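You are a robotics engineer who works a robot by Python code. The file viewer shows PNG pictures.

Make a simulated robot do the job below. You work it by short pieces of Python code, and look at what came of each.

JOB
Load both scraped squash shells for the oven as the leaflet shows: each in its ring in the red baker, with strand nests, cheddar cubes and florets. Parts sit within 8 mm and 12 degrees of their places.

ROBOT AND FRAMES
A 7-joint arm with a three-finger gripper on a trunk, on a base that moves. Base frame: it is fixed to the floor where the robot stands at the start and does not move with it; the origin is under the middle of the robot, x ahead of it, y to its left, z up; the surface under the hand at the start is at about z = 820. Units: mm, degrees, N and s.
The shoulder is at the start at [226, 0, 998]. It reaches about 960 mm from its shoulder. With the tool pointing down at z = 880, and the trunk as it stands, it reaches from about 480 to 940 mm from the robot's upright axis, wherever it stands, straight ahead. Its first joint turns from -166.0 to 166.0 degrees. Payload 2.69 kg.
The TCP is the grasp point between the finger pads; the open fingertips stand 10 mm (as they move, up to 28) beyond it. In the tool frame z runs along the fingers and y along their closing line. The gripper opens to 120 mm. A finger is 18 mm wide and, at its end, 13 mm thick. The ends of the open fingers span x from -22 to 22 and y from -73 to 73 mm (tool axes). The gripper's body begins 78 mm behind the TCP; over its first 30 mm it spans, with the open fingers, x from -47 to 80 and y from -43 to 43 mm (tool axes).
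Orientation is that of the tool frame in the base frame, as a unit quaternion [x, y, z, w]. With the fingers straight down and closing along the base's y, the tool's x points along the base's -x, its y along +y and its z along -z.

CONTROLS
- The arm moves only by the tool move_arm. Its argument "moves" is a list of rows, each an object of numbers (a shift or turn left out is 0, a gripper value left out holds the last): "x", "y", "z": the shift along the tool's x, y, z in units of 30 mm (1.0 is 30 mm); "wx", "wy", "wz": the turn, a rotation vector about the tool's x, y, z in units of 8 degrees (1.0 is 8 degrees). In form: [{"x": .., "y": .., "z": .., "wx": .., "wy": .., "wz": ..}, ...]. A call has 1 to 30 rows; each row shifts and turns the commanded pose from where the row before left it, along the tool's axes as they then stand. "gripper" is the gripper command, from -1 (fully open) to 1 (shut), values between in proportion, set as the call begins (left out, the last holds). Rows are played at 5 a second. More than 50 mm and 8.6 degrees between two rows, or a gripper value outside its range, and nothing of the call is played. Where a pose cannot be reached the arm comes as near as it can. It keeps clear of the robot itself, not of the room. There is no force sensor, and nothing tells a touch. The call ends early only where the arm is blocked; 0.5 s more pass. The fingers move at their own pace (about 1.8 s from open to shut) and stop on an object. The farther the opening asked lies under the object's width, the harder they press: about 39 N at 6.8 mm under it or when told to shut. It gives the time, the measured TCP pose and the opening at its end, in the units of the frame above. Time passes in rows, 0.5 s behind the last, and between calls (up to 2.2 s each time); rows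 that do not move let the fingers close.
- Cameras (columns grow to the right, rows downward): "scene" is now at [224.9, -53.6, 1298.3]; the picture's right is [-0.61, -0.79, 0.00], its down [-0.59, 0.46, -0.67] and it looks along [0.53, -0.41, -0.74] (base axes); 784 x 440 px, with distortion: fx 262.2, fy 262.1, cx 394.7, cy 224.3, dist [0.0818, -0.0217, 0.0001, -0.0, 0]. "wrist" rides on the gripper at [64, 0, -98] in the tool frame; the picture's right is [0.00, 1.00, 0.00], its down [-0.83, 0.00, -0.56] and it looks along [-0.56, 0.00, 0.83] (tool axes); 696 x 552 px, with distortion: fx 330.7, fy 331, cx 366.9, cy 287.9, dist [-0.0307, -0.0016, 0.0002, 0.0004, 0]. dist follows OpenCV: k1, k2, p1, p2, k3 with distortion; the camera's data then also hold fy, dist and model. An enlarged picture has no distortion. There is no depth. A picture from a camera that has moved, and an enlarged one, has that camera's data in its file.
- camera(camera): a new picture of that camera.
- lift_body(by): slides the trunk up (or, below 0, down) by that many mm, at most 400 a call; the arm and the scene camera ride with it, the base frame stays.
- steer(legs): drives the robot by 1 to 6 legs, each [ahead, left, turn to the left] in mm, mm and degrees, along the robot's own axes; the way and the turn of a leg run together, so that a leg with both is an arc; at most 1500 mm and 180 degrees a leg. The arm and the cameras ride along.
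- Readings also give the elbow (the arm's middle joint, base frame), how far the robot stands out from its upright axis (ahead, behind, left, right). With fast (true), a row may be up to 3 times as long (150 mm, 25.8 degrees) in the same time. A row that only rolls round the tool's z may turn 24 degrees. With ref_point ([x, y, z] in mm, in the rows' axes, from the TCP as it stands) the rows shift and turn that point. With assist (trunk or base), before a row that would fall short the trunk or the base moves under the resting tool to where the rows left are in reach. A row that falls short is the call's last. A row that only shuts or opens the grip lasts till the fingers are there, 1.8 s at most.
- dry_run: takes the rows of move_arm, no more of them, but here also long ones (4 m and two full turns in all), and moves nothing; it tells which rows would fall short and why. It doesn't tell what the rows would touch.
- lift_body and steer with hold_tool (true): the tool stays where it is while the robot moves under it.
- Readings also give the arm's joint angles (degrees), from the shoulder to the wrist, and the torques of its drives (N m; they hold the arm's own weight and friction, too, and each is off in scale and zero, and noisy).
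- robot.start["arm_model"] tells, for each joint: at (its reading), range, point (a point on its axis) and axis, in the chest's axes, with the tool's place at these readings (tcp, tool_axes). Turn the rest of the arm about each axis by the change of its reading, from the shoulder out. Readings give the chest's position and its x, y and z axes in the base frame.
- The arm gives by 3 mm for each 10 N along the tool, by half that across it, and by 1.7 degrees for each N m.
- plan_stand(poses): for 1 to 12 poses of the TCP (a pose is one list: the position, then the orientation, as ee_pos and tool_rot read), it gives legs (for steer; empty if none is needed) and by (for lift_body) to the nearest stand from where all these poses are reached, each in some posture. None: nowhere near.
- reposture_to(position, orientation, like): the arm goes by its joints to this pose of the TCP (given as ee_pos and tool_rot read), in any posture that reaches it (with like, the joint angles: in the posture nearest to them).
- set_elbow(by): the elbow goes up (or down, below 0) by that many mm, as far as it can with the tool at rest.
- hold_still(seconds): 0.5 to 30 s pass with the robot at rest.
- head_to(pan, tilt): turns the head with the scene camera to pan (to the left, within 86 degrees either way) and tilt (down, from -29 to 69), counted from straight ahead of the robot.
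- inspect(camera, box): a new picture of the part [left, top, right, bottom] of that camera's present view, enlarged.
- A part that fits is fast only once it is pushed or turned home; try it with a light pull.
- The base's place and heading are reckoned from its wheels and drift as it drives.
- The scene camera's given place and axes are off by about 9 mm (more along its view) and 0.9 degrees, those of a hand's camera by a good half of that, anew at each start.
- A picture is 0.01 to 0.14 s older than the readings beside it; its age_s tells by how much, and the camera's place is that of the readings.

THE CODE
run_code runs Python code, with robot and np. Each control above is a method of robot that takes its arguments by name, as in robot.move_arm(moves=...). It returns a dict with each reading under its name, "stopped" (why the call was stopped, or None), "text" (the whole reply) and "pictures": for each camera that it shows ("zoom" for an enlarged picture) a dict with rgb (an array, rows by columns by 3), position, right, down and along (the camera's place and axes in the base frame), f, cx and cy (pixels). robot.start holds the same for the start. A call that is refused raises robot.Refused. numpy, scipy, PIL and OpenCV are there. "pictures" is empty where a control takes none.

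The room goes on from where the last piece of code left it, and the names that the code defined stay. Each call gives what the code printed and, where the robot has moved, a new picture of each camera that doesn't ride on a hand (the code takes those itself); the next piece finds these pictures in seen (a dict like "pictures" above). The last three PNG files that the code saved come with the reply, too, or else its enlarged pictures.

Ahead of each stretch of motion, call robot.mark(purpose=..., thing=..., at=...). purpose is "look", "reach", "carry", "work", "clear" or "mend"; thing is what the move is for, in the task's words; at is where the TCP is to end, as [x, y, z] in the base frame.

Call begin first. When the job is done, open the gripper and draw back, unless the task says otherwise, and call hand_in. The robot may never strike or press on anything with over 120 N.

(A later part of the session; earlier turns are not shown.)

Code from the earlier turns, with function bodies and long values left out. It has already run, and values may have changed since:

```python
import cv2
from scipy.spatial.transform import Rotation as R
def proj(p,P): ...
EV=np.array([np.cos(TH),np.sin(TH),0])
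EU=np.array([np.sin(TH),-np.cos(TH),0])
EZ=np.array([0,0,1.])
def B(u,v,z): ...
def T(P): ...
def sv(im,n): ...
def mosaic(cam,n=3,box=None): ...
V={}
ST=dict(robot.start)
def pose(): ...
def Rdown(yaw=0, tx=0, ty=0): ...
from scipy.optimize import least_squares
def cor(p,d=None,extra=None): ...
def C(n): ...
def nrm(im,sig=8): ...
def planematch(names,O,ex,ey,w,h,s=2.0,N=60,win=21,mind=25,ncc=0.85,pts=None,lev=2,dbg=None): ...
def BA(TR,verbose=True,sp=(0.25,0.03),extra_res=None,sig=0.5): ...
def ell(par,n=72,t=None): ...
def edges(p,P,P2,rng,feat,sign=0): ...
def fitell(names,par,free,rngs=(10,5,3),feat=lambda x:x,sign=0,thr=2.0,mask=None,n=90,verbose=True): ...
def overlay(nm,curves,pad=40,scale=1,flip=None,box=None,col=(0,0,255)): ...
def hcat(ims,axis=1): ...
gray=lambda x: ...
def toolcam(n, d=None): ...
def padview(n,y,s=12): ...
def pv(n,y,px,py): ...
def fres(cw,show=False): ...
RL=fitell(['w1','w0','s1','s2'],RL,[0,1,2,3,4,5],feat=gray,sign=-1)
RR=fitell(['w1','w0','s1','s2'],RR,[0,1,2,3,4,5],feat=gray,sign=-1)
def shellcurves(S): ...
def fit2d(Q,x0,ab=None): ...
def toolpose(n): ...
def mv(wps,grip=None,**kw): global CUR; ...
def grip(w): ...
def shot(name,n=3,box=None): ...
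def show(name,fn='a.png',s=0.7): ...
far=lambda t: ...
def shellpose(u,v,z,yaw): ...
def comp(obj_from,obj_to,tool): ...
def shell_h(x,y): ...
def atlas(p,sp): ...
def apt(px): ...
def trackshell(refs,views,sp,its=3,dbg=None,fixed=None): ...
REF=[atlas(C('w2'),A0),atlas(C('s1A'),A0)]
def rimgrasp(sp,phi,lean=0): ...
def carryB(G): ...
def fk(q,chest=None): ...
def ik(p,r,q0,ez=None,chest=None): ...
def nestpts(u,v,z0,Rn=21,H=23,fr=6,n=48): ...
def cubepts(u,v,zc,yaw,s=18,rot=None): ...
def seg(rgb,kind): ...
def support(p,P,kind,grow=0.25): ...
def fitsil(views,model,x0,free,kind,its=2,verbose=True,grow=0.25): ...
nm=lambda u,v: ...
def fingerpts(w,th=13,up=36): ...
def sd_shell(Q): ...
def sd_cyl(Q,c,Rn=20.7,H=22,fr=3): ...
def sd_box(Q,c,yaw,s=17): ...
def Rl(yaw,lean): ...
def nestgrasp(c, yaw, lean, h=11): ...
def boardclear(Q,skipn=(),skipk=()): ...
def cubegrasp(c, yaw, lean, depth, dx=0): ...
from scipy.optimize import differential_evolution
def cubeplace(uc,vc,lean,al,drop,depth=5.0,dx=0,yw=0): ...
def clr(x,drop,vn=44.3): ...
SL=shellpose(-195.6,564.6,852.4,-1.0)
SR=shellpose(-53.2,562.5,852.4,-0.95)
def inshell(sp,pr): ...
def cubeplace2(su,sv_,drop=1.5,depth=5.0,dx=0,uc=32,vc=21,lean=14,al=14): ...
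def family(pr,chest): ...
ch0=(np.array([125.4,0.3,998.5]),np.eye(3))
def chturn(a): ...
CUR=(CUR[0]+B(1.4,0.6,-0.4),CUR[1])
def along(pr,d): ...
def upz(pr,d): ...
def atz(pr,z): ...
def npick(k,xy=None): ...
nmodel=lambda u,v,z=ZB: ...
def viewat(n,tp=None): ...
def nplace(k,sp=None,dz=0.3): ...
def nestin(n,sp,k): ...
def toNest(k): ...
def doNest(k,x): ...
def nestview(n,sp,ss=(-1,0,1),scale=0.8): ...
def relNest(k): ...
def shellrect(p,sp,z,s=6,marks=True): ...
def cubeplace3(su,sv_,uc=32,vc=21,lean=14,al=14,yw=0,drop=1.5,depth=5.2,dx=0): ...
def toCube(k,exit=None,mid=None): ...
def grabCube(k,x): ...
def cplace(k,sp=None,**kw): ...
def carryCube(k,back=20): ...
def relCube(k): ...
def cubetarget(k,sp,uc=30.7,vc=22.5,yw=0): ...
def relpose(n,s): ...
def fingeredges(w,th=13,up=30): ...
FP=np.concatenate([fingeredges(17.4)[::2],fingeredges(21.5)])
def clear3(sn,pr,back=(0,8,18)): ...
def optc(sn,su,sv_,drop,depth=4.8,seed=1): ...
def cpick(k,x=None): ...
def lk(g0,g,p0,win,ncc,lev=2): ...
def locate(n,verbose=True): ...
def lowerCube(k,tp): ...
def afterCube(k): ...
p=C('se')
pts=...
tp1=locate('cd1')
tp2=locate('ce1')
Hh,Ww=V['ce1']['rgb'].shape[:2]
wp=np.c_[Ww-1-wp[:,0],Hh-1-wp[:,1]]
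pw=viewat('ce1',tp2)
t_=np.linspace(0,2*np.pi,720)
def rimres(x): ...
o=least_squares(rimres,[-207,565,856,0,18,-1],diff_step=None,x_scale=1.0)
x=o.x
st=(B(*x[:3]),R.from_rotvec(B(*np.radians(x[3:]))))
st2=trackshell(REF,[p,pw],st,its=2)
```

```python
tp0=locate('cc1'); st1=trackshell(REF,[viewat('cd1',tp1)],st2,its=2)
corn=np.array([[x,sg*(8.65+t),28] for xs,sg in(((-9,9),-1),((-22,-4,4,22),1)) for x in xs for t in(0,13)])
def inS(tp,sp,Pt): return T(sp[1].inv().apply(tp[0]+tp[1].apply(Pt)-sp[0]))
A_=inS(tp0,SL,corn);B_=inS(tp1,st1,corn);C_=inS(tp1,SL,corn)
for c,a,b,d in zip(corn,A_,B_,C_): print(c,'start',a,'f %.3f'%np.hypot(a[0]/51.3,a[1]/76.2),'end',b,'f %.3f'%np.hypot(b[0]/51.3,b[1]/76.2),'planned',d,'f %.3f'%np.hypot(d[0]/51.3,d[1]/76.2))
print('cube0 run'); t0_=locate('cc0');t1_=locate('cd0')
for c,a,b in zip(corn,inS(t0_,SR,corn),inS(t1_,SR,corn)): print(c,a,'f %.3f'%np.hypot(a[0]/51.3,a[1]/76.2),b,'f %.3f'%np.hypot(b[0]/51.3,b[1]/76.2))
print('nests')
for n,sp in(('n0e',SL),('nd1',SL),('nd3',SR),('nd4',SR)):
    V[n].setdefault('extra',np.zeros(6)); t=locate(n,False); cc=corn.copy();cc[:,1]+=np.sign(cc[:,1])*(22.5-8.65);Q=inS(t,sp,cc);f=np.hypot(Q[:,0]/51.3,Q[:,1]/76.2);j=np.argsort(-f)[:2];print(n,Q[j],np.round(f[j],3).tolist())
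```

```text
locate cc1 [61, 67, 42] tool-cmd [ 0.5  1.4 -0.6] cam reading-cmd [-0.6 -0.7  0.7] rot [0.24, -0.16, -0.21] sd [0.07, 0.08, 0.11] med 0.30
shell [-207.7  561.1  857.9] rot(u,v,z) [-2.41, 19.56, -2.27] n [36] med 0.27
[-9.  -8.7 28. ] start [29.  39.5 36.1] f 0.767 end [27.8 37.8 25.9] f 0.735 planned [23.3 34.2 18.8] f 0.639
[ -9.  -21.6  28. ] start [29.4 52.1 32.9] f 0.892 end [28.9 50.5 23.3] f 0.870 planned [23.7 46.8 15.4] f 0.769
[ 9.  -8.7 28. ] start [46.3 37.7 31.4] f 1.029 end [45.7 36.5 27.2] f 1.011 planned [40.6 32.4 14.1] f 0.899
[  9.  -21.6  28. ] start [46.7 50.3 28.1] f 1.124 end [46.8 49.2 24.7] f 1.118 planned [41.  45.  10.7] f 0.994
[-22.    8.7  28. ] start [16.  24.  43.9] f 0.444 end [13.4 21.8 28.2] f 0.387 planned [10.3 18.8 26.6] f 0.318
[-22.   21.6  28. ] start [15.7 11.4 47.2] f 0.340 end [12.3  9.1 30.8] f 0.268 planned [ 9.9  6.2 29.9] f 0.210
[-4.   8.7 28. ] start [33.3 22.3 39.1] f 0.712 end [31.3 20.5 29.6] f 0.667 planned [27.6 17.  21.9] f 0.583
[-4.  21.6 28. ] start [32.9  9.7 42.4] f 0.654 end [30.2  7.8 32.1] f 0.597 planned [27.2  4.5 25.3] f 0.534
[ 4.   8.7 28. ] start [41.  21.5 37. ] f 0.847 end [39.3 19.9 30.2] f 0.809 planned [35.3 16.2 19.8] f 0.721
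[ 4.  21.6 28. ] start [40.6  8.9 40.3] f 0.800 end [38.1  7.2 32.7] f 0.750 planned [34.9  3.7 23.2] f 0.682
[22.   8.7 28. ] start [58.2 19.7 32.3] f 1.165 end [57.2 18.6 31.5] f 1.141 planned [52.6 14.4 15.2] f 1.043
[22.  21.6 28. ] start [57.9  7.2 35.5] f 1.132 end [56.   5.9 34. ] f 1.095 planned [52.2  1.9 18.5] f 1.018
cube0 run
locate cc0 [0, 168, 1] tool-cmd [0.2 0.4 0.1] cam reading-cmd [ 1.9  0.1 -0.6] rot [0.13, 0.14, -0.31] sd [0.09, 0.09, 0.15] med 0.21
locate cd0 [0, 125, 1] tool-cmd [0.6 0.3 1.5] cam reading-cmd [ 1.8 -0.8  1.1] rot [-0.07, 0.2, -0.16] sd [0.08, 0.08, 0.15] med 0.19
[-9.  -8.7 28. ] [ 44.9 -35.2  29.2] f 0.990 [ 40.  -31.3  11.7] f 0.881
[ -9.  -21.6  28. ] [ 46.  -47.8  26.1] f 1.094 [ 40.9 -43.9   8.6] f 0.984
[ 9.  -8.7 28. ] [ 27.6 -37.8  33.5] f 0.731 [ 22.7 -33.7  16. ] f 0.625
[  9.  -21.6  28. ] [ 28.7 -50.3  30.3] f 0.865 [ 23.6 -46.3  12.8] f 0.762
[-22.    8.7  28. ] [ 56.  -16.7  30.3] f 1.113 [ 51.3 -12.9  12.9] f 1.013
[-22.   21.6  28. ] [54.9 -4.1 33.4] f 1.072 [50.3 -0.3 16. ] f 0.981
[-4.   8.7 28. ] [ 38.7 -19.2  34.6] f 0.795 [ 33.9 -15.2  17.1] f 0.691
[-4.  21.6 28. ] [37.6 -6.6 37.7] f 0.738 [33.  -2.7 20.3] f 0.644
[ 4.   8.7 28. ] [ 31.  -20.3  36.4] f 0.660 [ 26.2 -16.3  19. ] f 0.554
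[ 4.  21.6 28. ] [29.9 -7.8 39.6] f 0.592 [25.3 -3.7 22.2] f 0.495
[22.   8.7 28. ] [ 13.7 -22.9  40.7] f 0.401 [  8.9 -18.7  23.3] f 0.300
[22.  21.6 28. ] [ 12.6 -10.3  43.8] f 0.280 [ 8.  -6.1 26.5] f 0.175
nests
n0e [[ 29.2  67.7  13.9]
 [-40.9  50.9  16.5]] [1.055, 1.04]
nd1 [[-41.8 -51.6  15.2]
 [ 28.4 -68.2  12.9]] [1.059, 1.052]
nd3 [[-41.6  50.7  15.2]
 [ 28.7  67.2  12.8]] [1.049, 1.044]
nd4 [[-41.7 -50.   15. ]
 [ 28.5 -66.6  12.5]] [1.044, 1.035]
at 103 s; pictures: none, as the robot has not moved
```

```python
gS,RS=rimgrasp(st2,0); print(T(gS),T(RS.apply([0,0,100])))
pre=along((gS,RS),-55)
robot.mark(purpose='mend',thing='left squash shell, tipped in its ring',at=gS.tolist())
mv([(CUR[0]+B(-3,-5,30),CUR[1],12),(CUR[0]+B(-15,-8,66),CUR[1],30),pre],acc=3.5,endslow=2.5,wmax=8.4)
shot('m0',3); V['sf']=mosaic('scene',6,[295,180,460,300]); V['sf']['extra']=V['s1']['extra']
SLold=SL
st3=trackshell(REF,[C('sf')],st2,its=2); st4=trackshell(REF,[viewat('m0')],st2,its=2)
show('m0','m0.png',0.6); sv(V['sf']['rgb'],'sf.png')
```

```text
[-256.6  565.4  909.1] [ -8.9  -3.3 -99.6]
t 106.0 uvz [-252.4  565.6  963.5] grip 21.3 stopped None err [-0.7 -1.5 -0.4] rot err [0.1, -0.13, -0.32]
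  joints [-36.0, 108.1, 69.7, 113.6, 67.3, 104.9, 137.9] elbow [-457.5  299.3 1119.7] torq [-0.41, 14.65, -7.14, -4.07, 0.05, 0.1, 0.03]
shell [-209.1  561.   859.8] rot(u,v,z) [-1.07, 11.09, -7.57] n [148] med 0.10
shell [-209.8  564.   857.2] rot(u,v,z) [-0.78, 10.51, -8.08] n [132] med 0.15
at 106 s; pictures: scene, m0.png, sf.png
```

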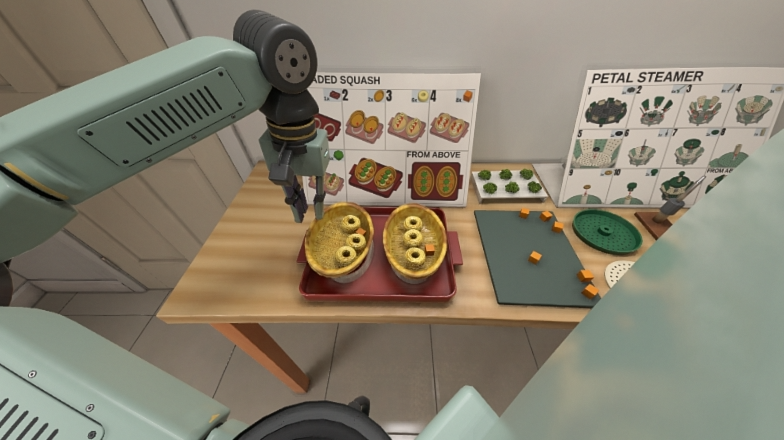

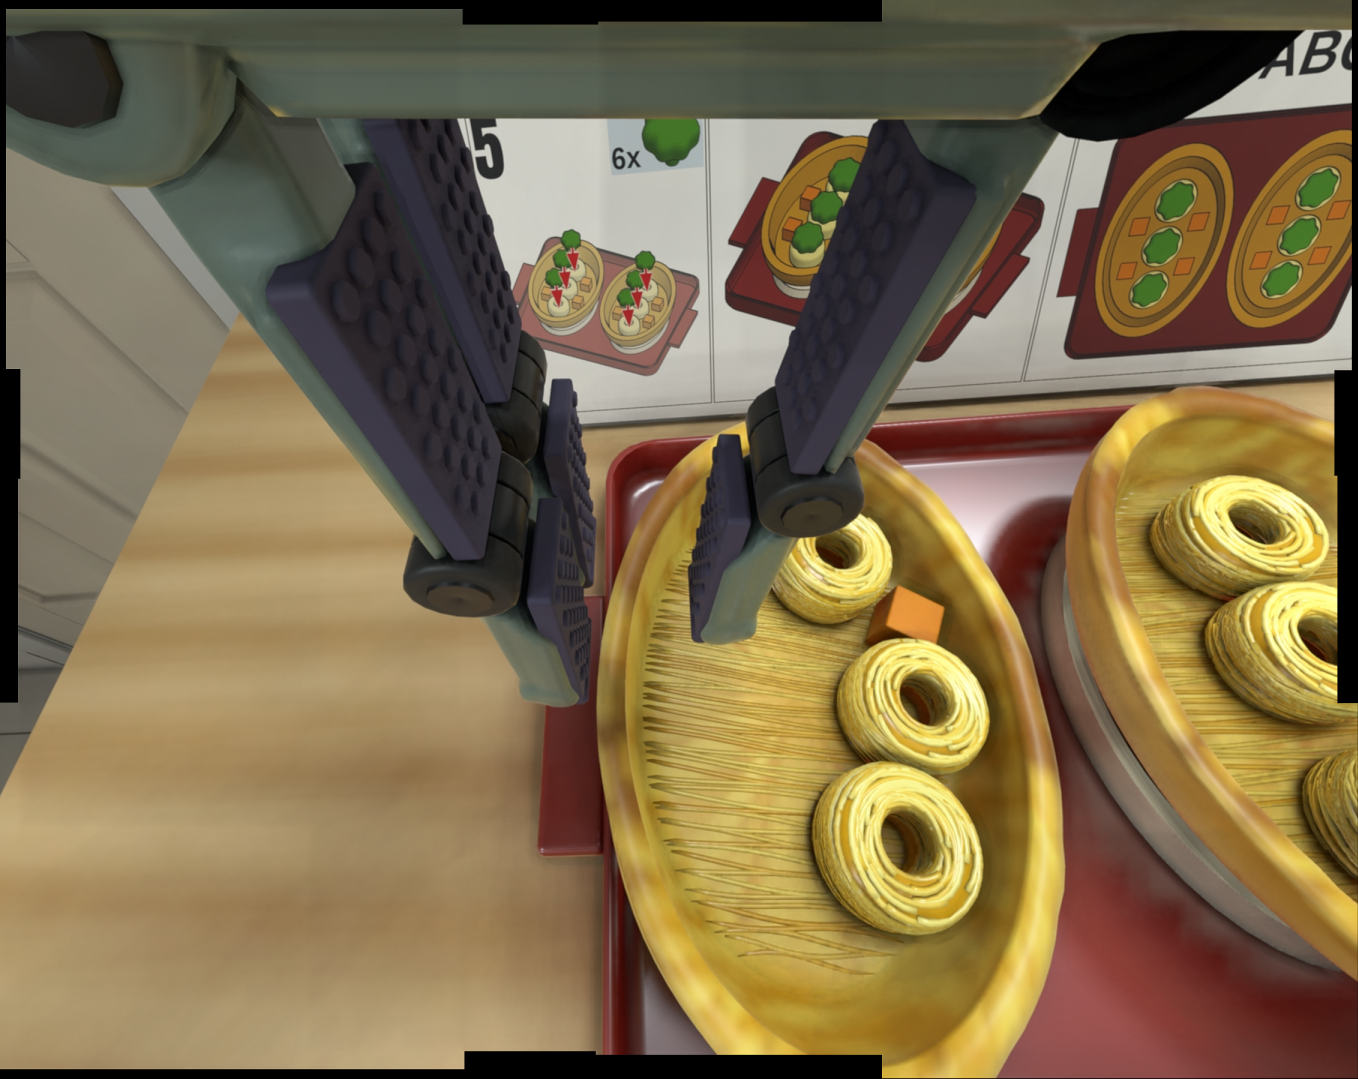

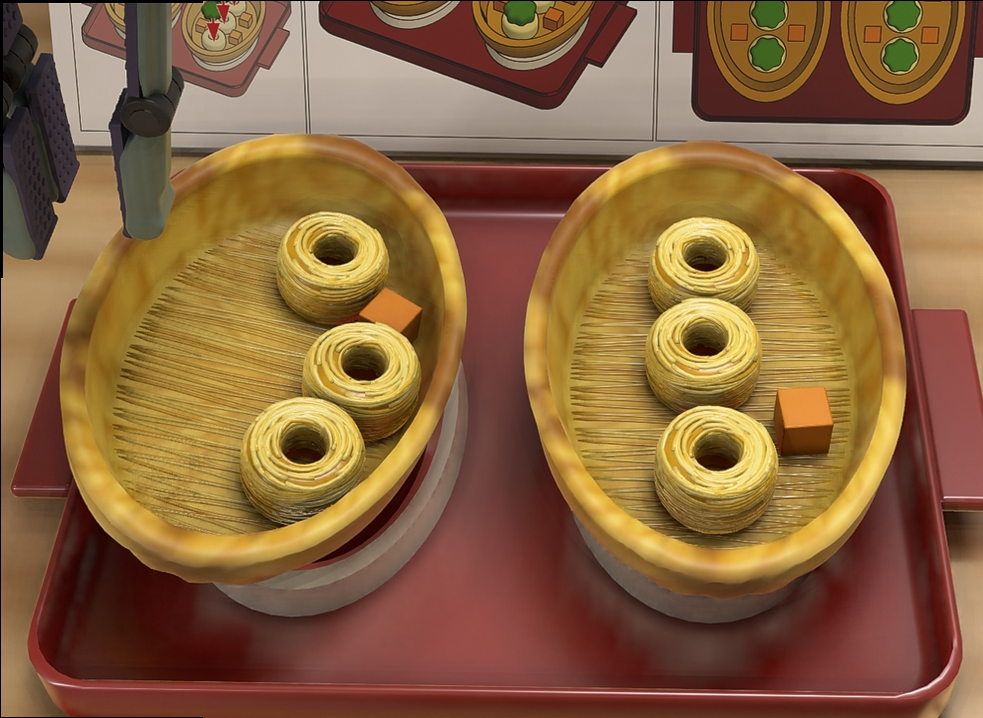

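```python
trackshell(REF,[C('sf')],SR,its=2)
tp=locate('m0'); st5=trackshell(REF,[viewat('m0',tp),C('sf')],st4,its=2)
st4=trackshell(REF,[viewat('m0')],st4,its=2)
gS,RS=rimgrasp(st4,0); gS=gS+RS.apply([0,0,-0.5]); print(T(gS),T(RS.apply([0,0,100])))
robot.mark(purpose='mend',thing='left squash shell, tipped in its ring',at=gS.tolist())
mv([(*along((gS,RS),-32),14),(gS,RS)],grip=34,vmax=14,acc=2.5,endslow=3)
shot('m1',3,[60,20,660,470]); st6=trackshell(REF,[viewat('m1')],st4,its=2)
cc=corn.copy();cc[:,1]+=np.sign(cc[:,1])*(17-8.65); print(inS(CUR,st6,cc))
show('m1','m1.png',0.6)
```

```text
shell [-52.7 561.2 852.9] rot(u,v,z) [-0.04, 0.19, 0.09] n [119] med 0.08
locate m0 [9, 22, 89] tool-cmd [-0.5 -0.7  0.2] cam reading-cmd [-0.1 -2.   0.5] rot [0.09, 0.01, -0.27] sd [0.19, 0.09, 0.16] med 0.05
shell [-210.2  563.5  856.7] rot(u,v,z) [-0.48, 10.99, -7.76] n [136, 148] med 0.14
shell [-209.7  564.   857.5] rot(u,v,z) [-0.58, 10.07, -8.13] n [137] med 0.14
[-265.8  572.9  900.6] [  5.9  -3.1 -99.8]
t 107.7 uvz [-264.9  570.8  901.4] grip 34.3 stopped None err [ 0.9 -2.1  0.8] rot err [-0.07, -0.06, -0.35]
  joints [-39.3, 98.2, 73.6, 115.1, 71.7, 100.2, 146.9] elbow [-481.8  286.3 1057.8] torq [-1.06, 15.06, -7.38, -2.47, -0.06, 0.0, 0.07]
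shell [-209.9  564.7  857.4] rot(u,v,z) [-0.51, 10.38, -7.91] n [121] med 0.25
[[-40.1   8.4   9.3]
 [-27.4   8.4  12.4]
 [-40.1  -9.6   9.3]
 [-27.5  -9.6  12.4]
 [-73.   21.6   1.1]
 [-85.6  21.6  -2. ]
 [-73.1   3.6   1.1]
 [-85.7   3.6  -2. ]
 [-73.1  -4.4   1.1]
 [-85.7  -4.4  -2. ]
 [-73.2 -22.4   1.1]
 [-85.8 -22.4  -2. ]]
at 108 s; pictures: scene, m1.png
```

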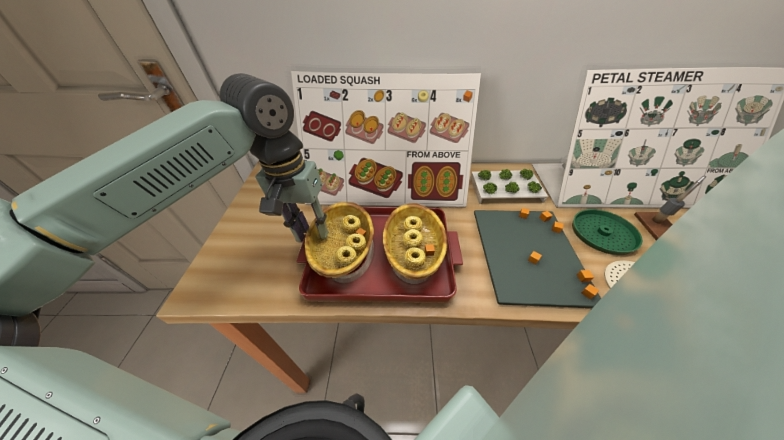

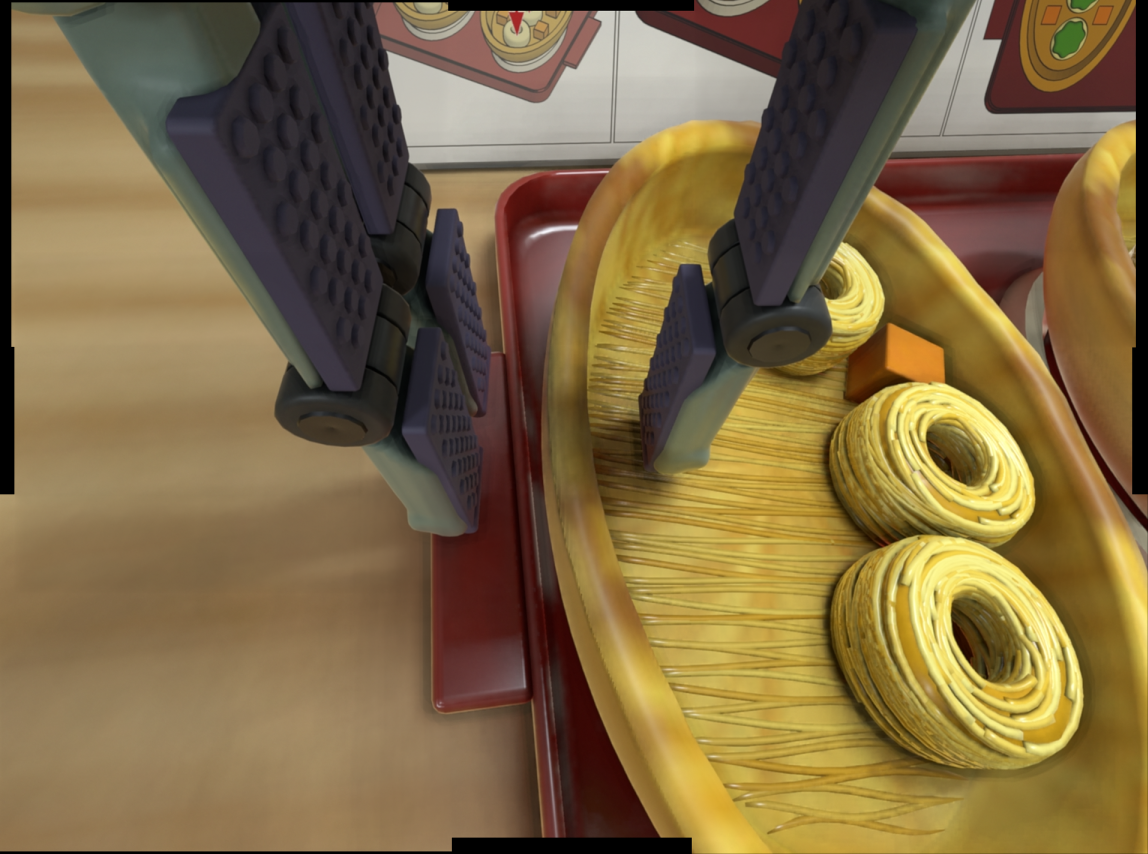

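```python
grip(0); G=CUR
mid=(st6[0]+B(2,0,13),R.from_rotvec(st6[1].as_rotvec()*0.7))
over=(B(RL[0],RL[1],852.4+14),R.from_rotvec(B(0,np.radians(-1.5),np.radians(-1))))
robot.mark(purpose='mend',thing='left squash shell back into its ring',at=comp(st6,SLold,G)[0].tolist())
mv([(*comp(st6,mid,G),6),comp(st6,over,G)],vmax=7,wmax=3)
shot('m2',3,[0,20,696,490]); tp=locate('m2'); s7=trackshell(REF,[viewat('m2',tp)],shellpose(RL[0],RL[1],866,-1),its=3)
V['sg']=mosaic('scene',6,[295,180,460,300]); V['sg']['extra']=V['s1']['extra']; s8=trackshell(REF,[viewat('m2',tp),C('sg')],s7,its=2)
RLn=fitell(['sg'],RL,[0,1],feat=gray,sign=-1,mask={'sg':lambda t:(t>230)&(t<320)})
sv(overlay('sg',[ell(RL),ell(RR)],pad=150,scale=1.2),'sg.png')
```

```text
t 108.9 uvz [-264.9  570.8  901.4] grip 8.6 stopped None err [ 0.9 -2.1  0.8] rot err [-0.07, -0.06, -0.35]
  joints [-39.3, 98.2, 73.6, 115.1, 71.7, 100.2, 146.9] elbow [-481.8  286.3 1057.8] torq [-0.58, 15.06, -7.59, -2.94, -0.11, 0.1, 0.05]
t 110.8 uvz [-260.3  564.4  899.1] grip 8.6 stopped None err [-0.6 -1.4  2. ] rot err [-0.07, -0.16, -0.11]
  joints [-43.4, 92.5, 71.8, 114.8, 67.1, 96.6, 143.8] elbow [-490.   263.  1024.3] torq [-0.14, 15.11, -8.18, -2.45, -0.78, -0.41, 0.03]
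locate m2 [9, 6, 71] tool-cmd [-1.2 -0.8 -0.2] cam reading-cmd [-1.2 -1.4  0.6] rot [-0.17, -0.02, -0.15] sd [0.2, 0.15, 0.21] med 0.06
shell [-197.7  564.4  866. ] rot(u,v,z) [-0.56, -1.5, -0.72] n [86] med 0.26
shell [-196.7  564.3  865.7] rot(u,v,z) [-0.05, -0.64, -1.12] n [91, 128] med 0.20
[-195.67, 565.27, 832.34, 51.19, 75.98, -0.95] n 19 med 0.13
at 111 s; pictures: scene, sg.png
```

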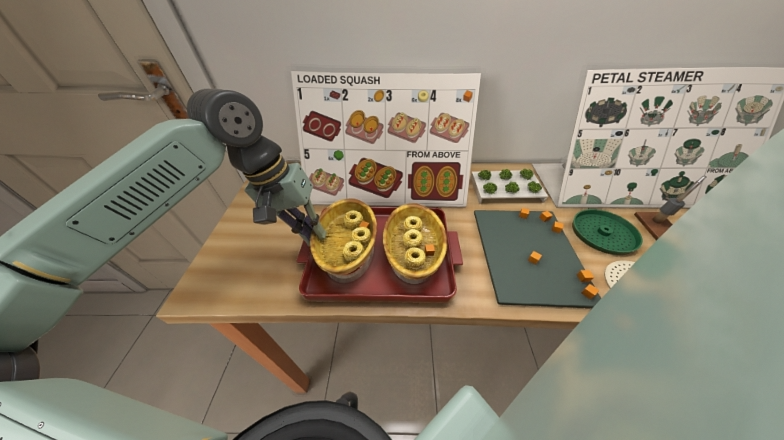

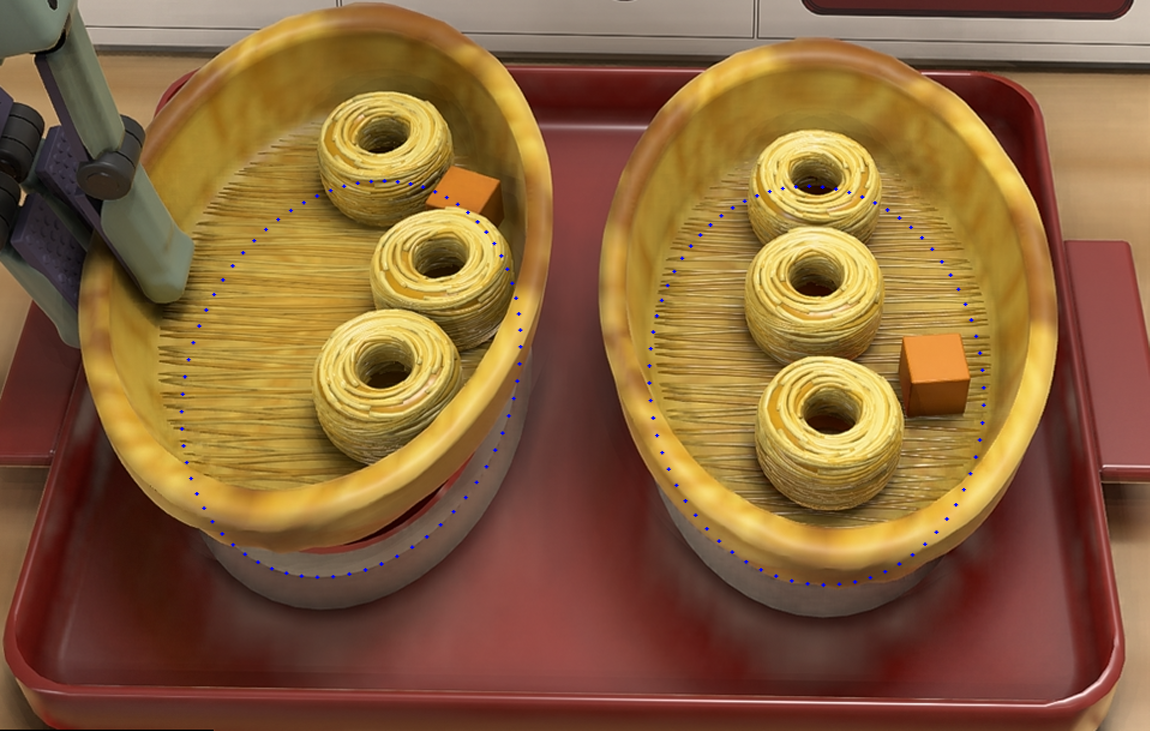

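```python
cur=((s7[0]+s8[0])/2,R.from_rotvec(B(*np.radians([-0.2,-1.5,-1.0]))))
fin=comp(cur,shellpose(RL[0],RL[1]-0.2,852.1,-0.95),CUR)
mv([fin],vmax=6)
shot('m3',3,[0,20,696,490]); tp=locate('m3')
V['sh']=mosaic('scene',6,[295,180,460,300]); V['sh']['extra']=V['s1']['extra']
s9=trackshell(REF,[viewat('m3',tp),C('sh')],SLold,its=2); trackshell(REF,[C('sh')],SLold,its=2)
def gridded(im,s):
    im=im.copy()
    for x in range(-60,61,10): cv2.line(im,(int((70+x)*s),0),(int((70+x)*s),im.shape[0]),(0,200,255),1); cv2.putText(im,str(x),(int((70+x)*s)+2,12),0,0.4,(0,0,255),1)
    for y in range(-90,91,10): cv2.line(im,(0,int((100-y)*s)),(im.shape[1],int((100-y)*s)),(0,200,255),1); cv2.putText(im,str(y),(2,int((100-y)*s)-2),0,0.4,(0,0,255),1)
    return im
sv(hcat([gridded(shellrect(viewat('m3',tp),s9,19,5,False),5),gridded(shellrect(C('sh'),s9,19,5,False),5)]),'m3.png')
```

```text
t 111.9 uvz [-258.4  565.8  885.2] grip 8.6 stopped None err [-1.  -0.4  0.2] rot err [0.31, -0.06, -0.14]
  joints [-43.2, 92.1, 73.1, 115.7, 68.9, 95.7, 143.3] elbow [-490.6  263.6 1021.9] torq [-0.35, 15.94, -8.09, -2.03, -0.17, -0.42, -0.06]
locate m3 [82, 9, 45] tool-cmd [-1.8 -1.1  0.3] cam reading-cmd [-0.3  0.5  1.3] rot [0.42, -0.06, -0.12] sd [0.09, 0.09, 0.15] med 0.24
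shell [-194.   564.6  854.4] rot(u,v,z) [-0.22, 0.39, -1.08] n [81, 131] med 0.21
shell [-193.9  564.2  855. ] rot(u,v,z) [-0.32, 0.32, -1.13] n [130] med 0.11
at 112 s; pictures: scene, m3.png
```

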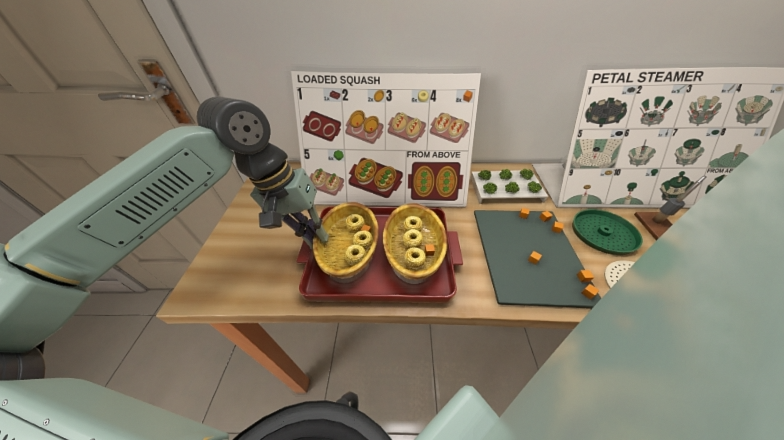

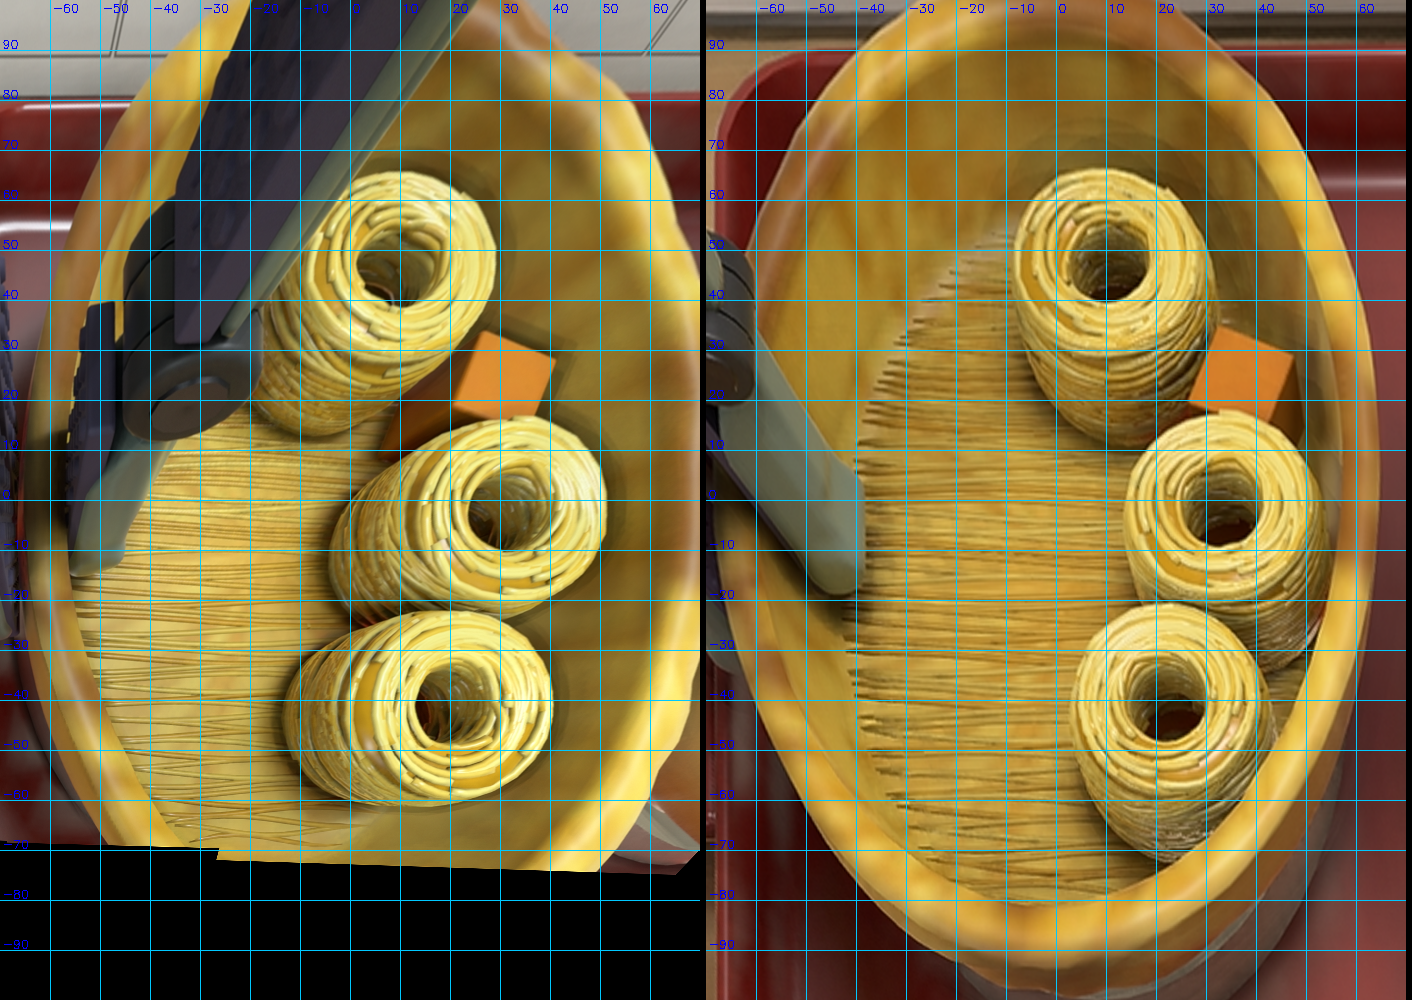

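```python
mv([(CUR[0]+B(-1.7,0.2,-2.5),CUR[1])],vmax=3)
V['sh']=mosaic('scene',6,[295,180,460,300]); V['sh']['extra']=V['s1']['extra']
s9=trackshell(REF,[C('sh')],SLold,its=2); trackshell(REF,[C('sh')],SR,its=2); print(ST['chest position'])
```

```text
t 112.9 uvz [-258.4  565.7  884.5] grip 8.6 stopped None err [ 0.7 -0.7  2. ] rot err [0.78, -0.12, -0.24]
  joints [-43.4, 91.8, 73.2, 115.7, 68.9, 95.6, 143.6] elbow [-488.5  263.4 1019.9] torq [-1.54, 15.5, -7.03, -1.67, 0.04, 0.05, 0.01]
shell [-194.7  564.9  853.8] rot(u,v,z) [-0.15, -0.37, -1.15] n [138] med 0.11
shell [-52.6 561.2 853. ] rot(u,v,z) [-0.04, 0.14, 0.05] n [125] med 0.09
[126.3, -0.6, 997.1]
at 113 s; pictures: scene, 689_zoom.png, 690_zoom.png, 691_zoom.png
```

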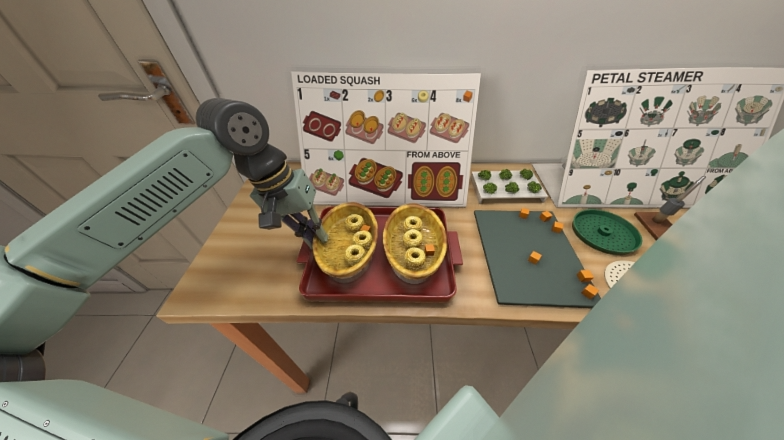

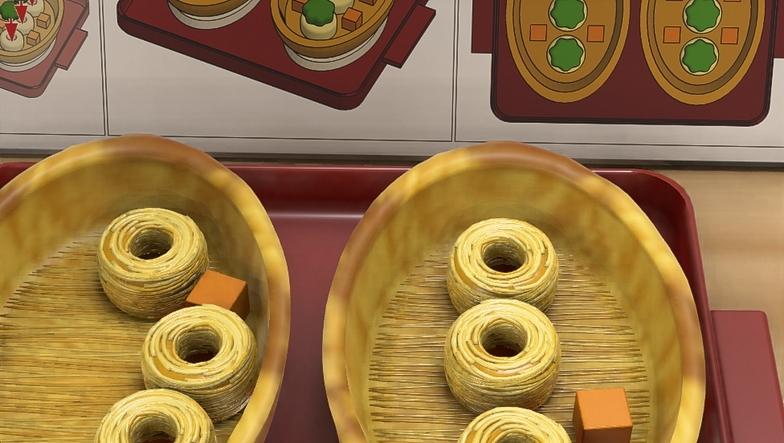

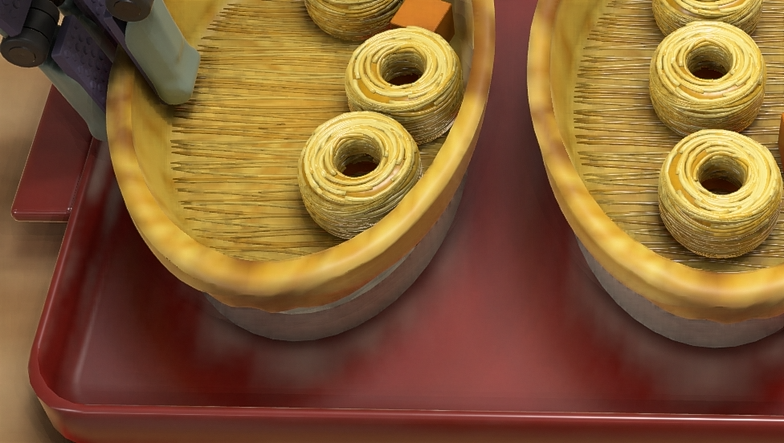

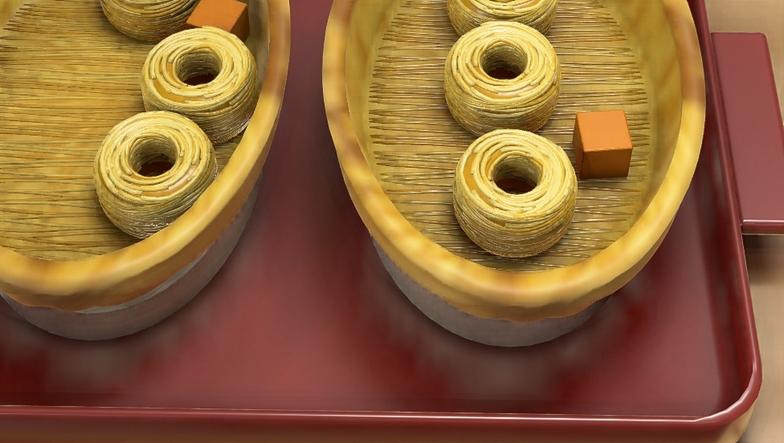

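```python
MN={'f':(10.3,46.8),'c':(32.8,-2.2),'n':(21.8,-40.8)}; MT={'f':(0,44.2),'c':(0,0),'n':(0,-44.2)}; MC=(35.5,24,-22)
def wall(Q):
    x,y,z=Q.T;f=np.hypot(x/51.3,y/76.2)+1e-9;g=np.hypot(x/51.3**2,y/76.2**2)/f+1e-9
    zz=np.clip(z,0,28);dr=(1+0.130*zz/27-f)/g;dw=dr*np.cos(np.arctan(0.13/27/g))
    return np.where(z>28,np.where(dr>0,np.hypot(dr,z-28),z-28),dw)
def fedges(w,up=24,th=13):
    P=[]
    for x0,x1,sg in((-9,9,-1),(-22,-4,1),(4,22,1)):
        g=np.array(np.meshgrid(np.linspace(x0,x1,10),sg*(w/2+np.linspace(0,th,6)),28-np.linspace(0,up,9),indexing='ij'))
        m=np.zeros(g.shape[1:],bool);m[:,:,0]=True;m[[0,-1],:,:]=True;m[:,-1,:]=True
        P.append(g[:,m].T)
    return np.concatenate(P)
F46=fedges(46.5)
def ngr(c,yaw,lean,h,dx=0,dy=0):
    r=Rl(yaw,lean);return B(c[0],c[1],h)+r.apply([dx,dy,-28]),r
def nclear(pr,others,cube,F=F46):
    Q=T(pr[0]+pr[1].apply(F)); 
    return np.array([wall(Q).min(),min([sd_cyl(Q,(n[0],n[1],-1),20.6,24.2,0).min() for n in others]+[99]),sd_box(Q,np.array([cube[0],cube[1],7.7]),cube[2],17.4).min() if cube else 99])
def scan(c,others,cube,h,leans=(-20,-10,0,10,20),top=4,yr=(-60,200)):
    out=[]
    for yaw in range(yr[0],yr[1],4):
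        for lean in leans:
            cl=nclear(ngr(c,yaw,lean,h),others,cube);out.append((min(cl[0]-1.0,cl[1],cl[2]),yaw,lean,cl))
    out.sort(key=lambda a:-a[0]); res=[]
    for o in out:
        if all(abs(o[1]-q[1])>20 or o[2]!=q[2] for q in res): res.append(o)
        if len(res)==top: break
    return ' | '.join('y%d l%d %s'%(o[1],o[2],np.round(o[3],1)) for o in res)
for h in(15,17.5):
    for k in'fcn':
        print(h,k,'now ',scan(MN[k],[MN[j] for j in MN if j!=k],MC,h,yr=(-180,180)))
        print(h,k,'last',scan(MN[k],[MT[j] for j in MN if j!=k],MC,h,yr=(-180,180)))
```

```text
15 f now  y-20 l0 [-1.6  8.8 -1.4] | y-12 l20 [-1.6  9.5 -1.7] | y116 l0 [-1.6 -2.7 -1.4] | y116 l-10 [-1.  -2.7 -0.7]
15 f last y-20 l0 [-1.6 18.5 -1.4] | y-12 l20 [-1.6 10.6 -1.7] | y-24 l10 [-0.8 18.  -3. ] | y136 l-10 [-1.3 -3.  -2.4]
15 c now  y-68 l0 [-3.9 -4.9 -1.4] | y-68 l-10 [-4.2 -4.8 -4.5] | y-64 l20 [-4.3 -4.3 -0. ] | y-68 l10 [-3.5 -5.3 -0.7]
15 c last y-72 l20 [-1.1 -2.6 -0. ] | y-72 l10 [-1.8 -2.6 -0.7] | y-72 l0 [-2.3 -2.6 -1.4] | y-76 l-10 [-0.9 -3.9 -3.8]
15 n now  y40 l20 [-3.5 -5.1 24.1] | y36 l0 [-4.2 -4.8 25.5] | y36 l-10 [-3.7 -5.2 24.8] | y32 l-20 [-4.4 -4.2 25.2]
15 n last y48 l-20 [ 0.6 10.6 19.4] | y44 l-10 [-0.6 14.7 21.4] | y44 l0 [-1.6 16.4 21.9] | y-108 l-20 [-2.3 -2.3 20.5]
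17.5 f now  y-20 l10 [ 0.6  7.5 -0.5] | y-20 l0 [-0.7  8.8  1.1] | y-12 l20 [-1.  10.4 -1.2] | y-36 l20 [-0.1 -1.4 -2. ]
17.5 f last y-20 l10 [ 0.6 17.5 -0.5] | y-20 l0 [-0.7 18.5  1.1] | y140 l-20 [-0.3 -1.9 -1.9] | y-12 l20 [-1.  11.2 -1.2]
17.5 c now  y-76 l-20 [-0.9 -4.  -4.3] | y-72 l-10 [-2.  -4.5 -2. ] | y-64 l20 [-3.7 -3.2  2.5] | y-68 l10 [-2.8 -4.8  1.8]
17.5 c last y76 l20 [-0.2 -2.3 -0.6] | y-72 l10 [-1.2 -2.6  1.8] | y-72 l20 [-0.5 -2.6  2.2] | y-84 l-10 [-1.5 -2.7 -1.3]
17.5 n now  y40 l20 [-2.8 -3.3 24.4] | y40 l10 [-2.4 -4.5 23.8] | y36 l-10 [-3.1 -4.7 25.3] | y36 l0 [-3.6 -4.8 25.5]
17.5 n last y48 l-20 [ 1.4 11.5 20. ] | y44 l-10 [-0.  15.2 21.7] | y44 l0 [-0.7 16.4 21.9] | y-108 l-20 [-1.4 -0.4 20.5]
at 113 s; pictures: none, as the robot has not moved
```

```python
def clear4(nests,pr,F=None):
    F=FP if F is None else F
    Q=T(pr[0]+pr[1].apply(F)); return np.array([sd_cyl(Q,(n[0],n[1],-1),20.6,24.2,0).min() for n in nests]+[wall(Q).min()])
NOM=[(0,44.8),(0,0),(0,-44.8)]
def optc2(nests,su,sv_,drop,wm=1.5,depth=4.8,seed=1,lmax=22,amax=18):
    def f(x):
        c=clear4(nests,cubeplace3(su,sv_,x[0],x[1],x[2],x[3],x[4]*su*-sv_,drop,depth,x[5]*su*sv_)); c[3]-=wm
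        return -c.min()+0.03*abs(x[4])+0.006*(x[2]+x[3])
    o=differential_evolution(f,[(29,33),(20.5,24),(0,lmax),(0,amax),(-2,3),(-1.5,1.5)],maxiter=35,popsize=8,seed=seed,polish=False);x=o.x
    return x,clear4(nests,cubeplace3(su,sv_,x[0],x[1],x[2],x[3],x[4]*su*-sv_,drop,depth,x[5]*su*sv_))
for drop in(5,6.5,8,9.5,11):
    x,c=optc2(NOM,1,1,drop);print(drop,np.round(x,1),np.round(c,1))
# hook pose
HK=np.array([-22,13,27.8])
def hook(pt,gam=37,dirdeg=0):
    r=R.from_rotvec(EZ*np.radians(dirdeg))*R.from_rotvec(-EV*np.radians(gam))*Rdown(45); return pt-r.apply(HK),r
for k in'ncf':
    for xy in(MN[k],MT[k]):
        pr=hook(B(xy[0],xy[1],19.8)); Q=T(pr[0]+pr[1].apply(fedges(0,50))); print(k,xy,'lowest',Q[Q[:,2].argmin()],'wall %.1f'%wall(Q).min(),family(inshell(SLold,pr),ch0))
```

```text
5 [32.4 20.6 14.2 13.7  2.1 -1.4] [ 1.4  1.2 28.4  2.7]
6.5 [32.2 20.5 11.7 13.6  2.9 -1.1] [ 1.9  1.8 28.4  3.3]
8 [30.9 20.5 11.2 13.   2.9  0.3] [ 2.   2.7 28.1  3.6]
9.5 [29.9 20.5  3.1 16.1  3.   1.1] [ 2.3  2.5 28.5  3.8]
11 [29.9 20.5  0.2 15.6  3.   1.1] [ 2.6  3.1 28.1  4.1]
n (21.8, -40.8) lowest [ 21.9 -40.8  19.6] wall 4.6 1040:(95,76,100) 1080:(102,71,106) 1110:(107,67,110) 1140:(112,64,115) 1165:(117,62,119)
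n (0, -44.2) lowest [  0.1 -44.2  19.6] wall 10.4 1040:(95,78,104) 1080:(102,73,109) 1110:(107,70,113) 1140:(112,66,118) 1165:(117,64,122)
c (32.8, -2.2) lowest [32.9 -2.2 19.6] wall 6.9 1040:(95,75,100) 1080:(102,70,105) 1110:(107,67,109) 1140:(112,64,114) 1165:(117,61,118)
c (0, 0) lowest [ 0.1 -0.  19.6] wall 28.7 1040:(95,78,104) 1080:(102,73,109) 1110:(107,70,114) 1140:(113,67,118) 1165:(117,64,123)
f (10.3, 46.8) lowest [10.4 46.8 19.6] wall 13.1 1040:(95,78,104) 1080:(102,73,109) 1110:(107,70,114) 1140:(113,67,118) 1165:(118,64,123)
f (0, 44.2) lowest [ 0.1 44.2 19.6] wall 22.2 1040:(95,79,106) 1080:(102,74,111) 1110:(107,71,115) 1140:(113,68,120) 1165:(118,65,124)
at 113 s; pictures: none, as the robot has not moved
```

```python
HK=np.array([-22,13+13,28.0])
def sS(sp,u,v,z): return sp[0]+sp[1].apply(B(u,v,z))
up=along(CUR,-48)
robot.mark(purpose='clear',thing='left squash shell',at=up[0].tolist())
grip(26)
pre=hook(sS(SLold,*MN['n'],38))
robot.mark(purpose='mend',thing='near strand nest of the left shell',at=hook(sS(SLold,*MN['n'],20))[0].tolist())
mv([(*up,15),(*hook(sS(SLold,10,-35,62)),20),pre],vmax=26,acc=2.5,endslow=3)
shot('h0',3); V['si']=mosaic('scene',6,[295,180,460,300]); V['si']['extra']=V['s1']['extra']
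SLs=trackshell(REF,[C('si')],SLold,its=2); SRs=trackshell(REF,[C('si')],SR,its=2); SLw=trackshell(REF,[viewat('h0')],SLold,its=2)
show('h0','h0.png',0.55); sv(overlay('si',[CUR[0][None]+CUR[1].apply(np.array([HK,[-4,26,28],[22,26,28],[-22,13,28]]))],scale=2,pad=220),'si.png')
```

```text
t 113.7 uvz [-259.   566.6  882.8] grip 26.2 stopped None err [0.1 0.2 0.3] rot err [0.15, -0.13, -0.17]
  joints [-43.3, 92.0, 73.5, 116.0, 69.4, 95.5, 143.3] elbow [-491.6  264.2 1020.3] torq [-0.72, 15.64, -7.65, -1.77, -0.24, -0.19, -0.01]
t 116.4 uvz [-163.9  525.6  935.1] grip 26.2 stopped None err [ 0.3 -0.6  1.9] rot err [0.05, -0.17, -0.26]
  joints [-48.5, 93.8, 71.8, 123.2, 48.1, 79.2, 95.6] elbow [-498.2  230.3 1032.5] torq [-1.13, 12.71, -7.31, -3.05, -0.82, -0.57, 0.04]
shell [-194.4  563.7  855.4] rot(u,v,z) [-0.36, -0.48, -1.16] n [121] med 0.07
shell [-52.7 561.2 852.9] rot(u,v,z) [-0.02, 0.14, 0.06] n [121] med 0.09
shell [-195.4  567.2  848.6] rot(u,v,z) [1.68, 1.55, -1.64] n [50] med 0.11
at 116 s; pictures: scene, h0.png, si.png
```

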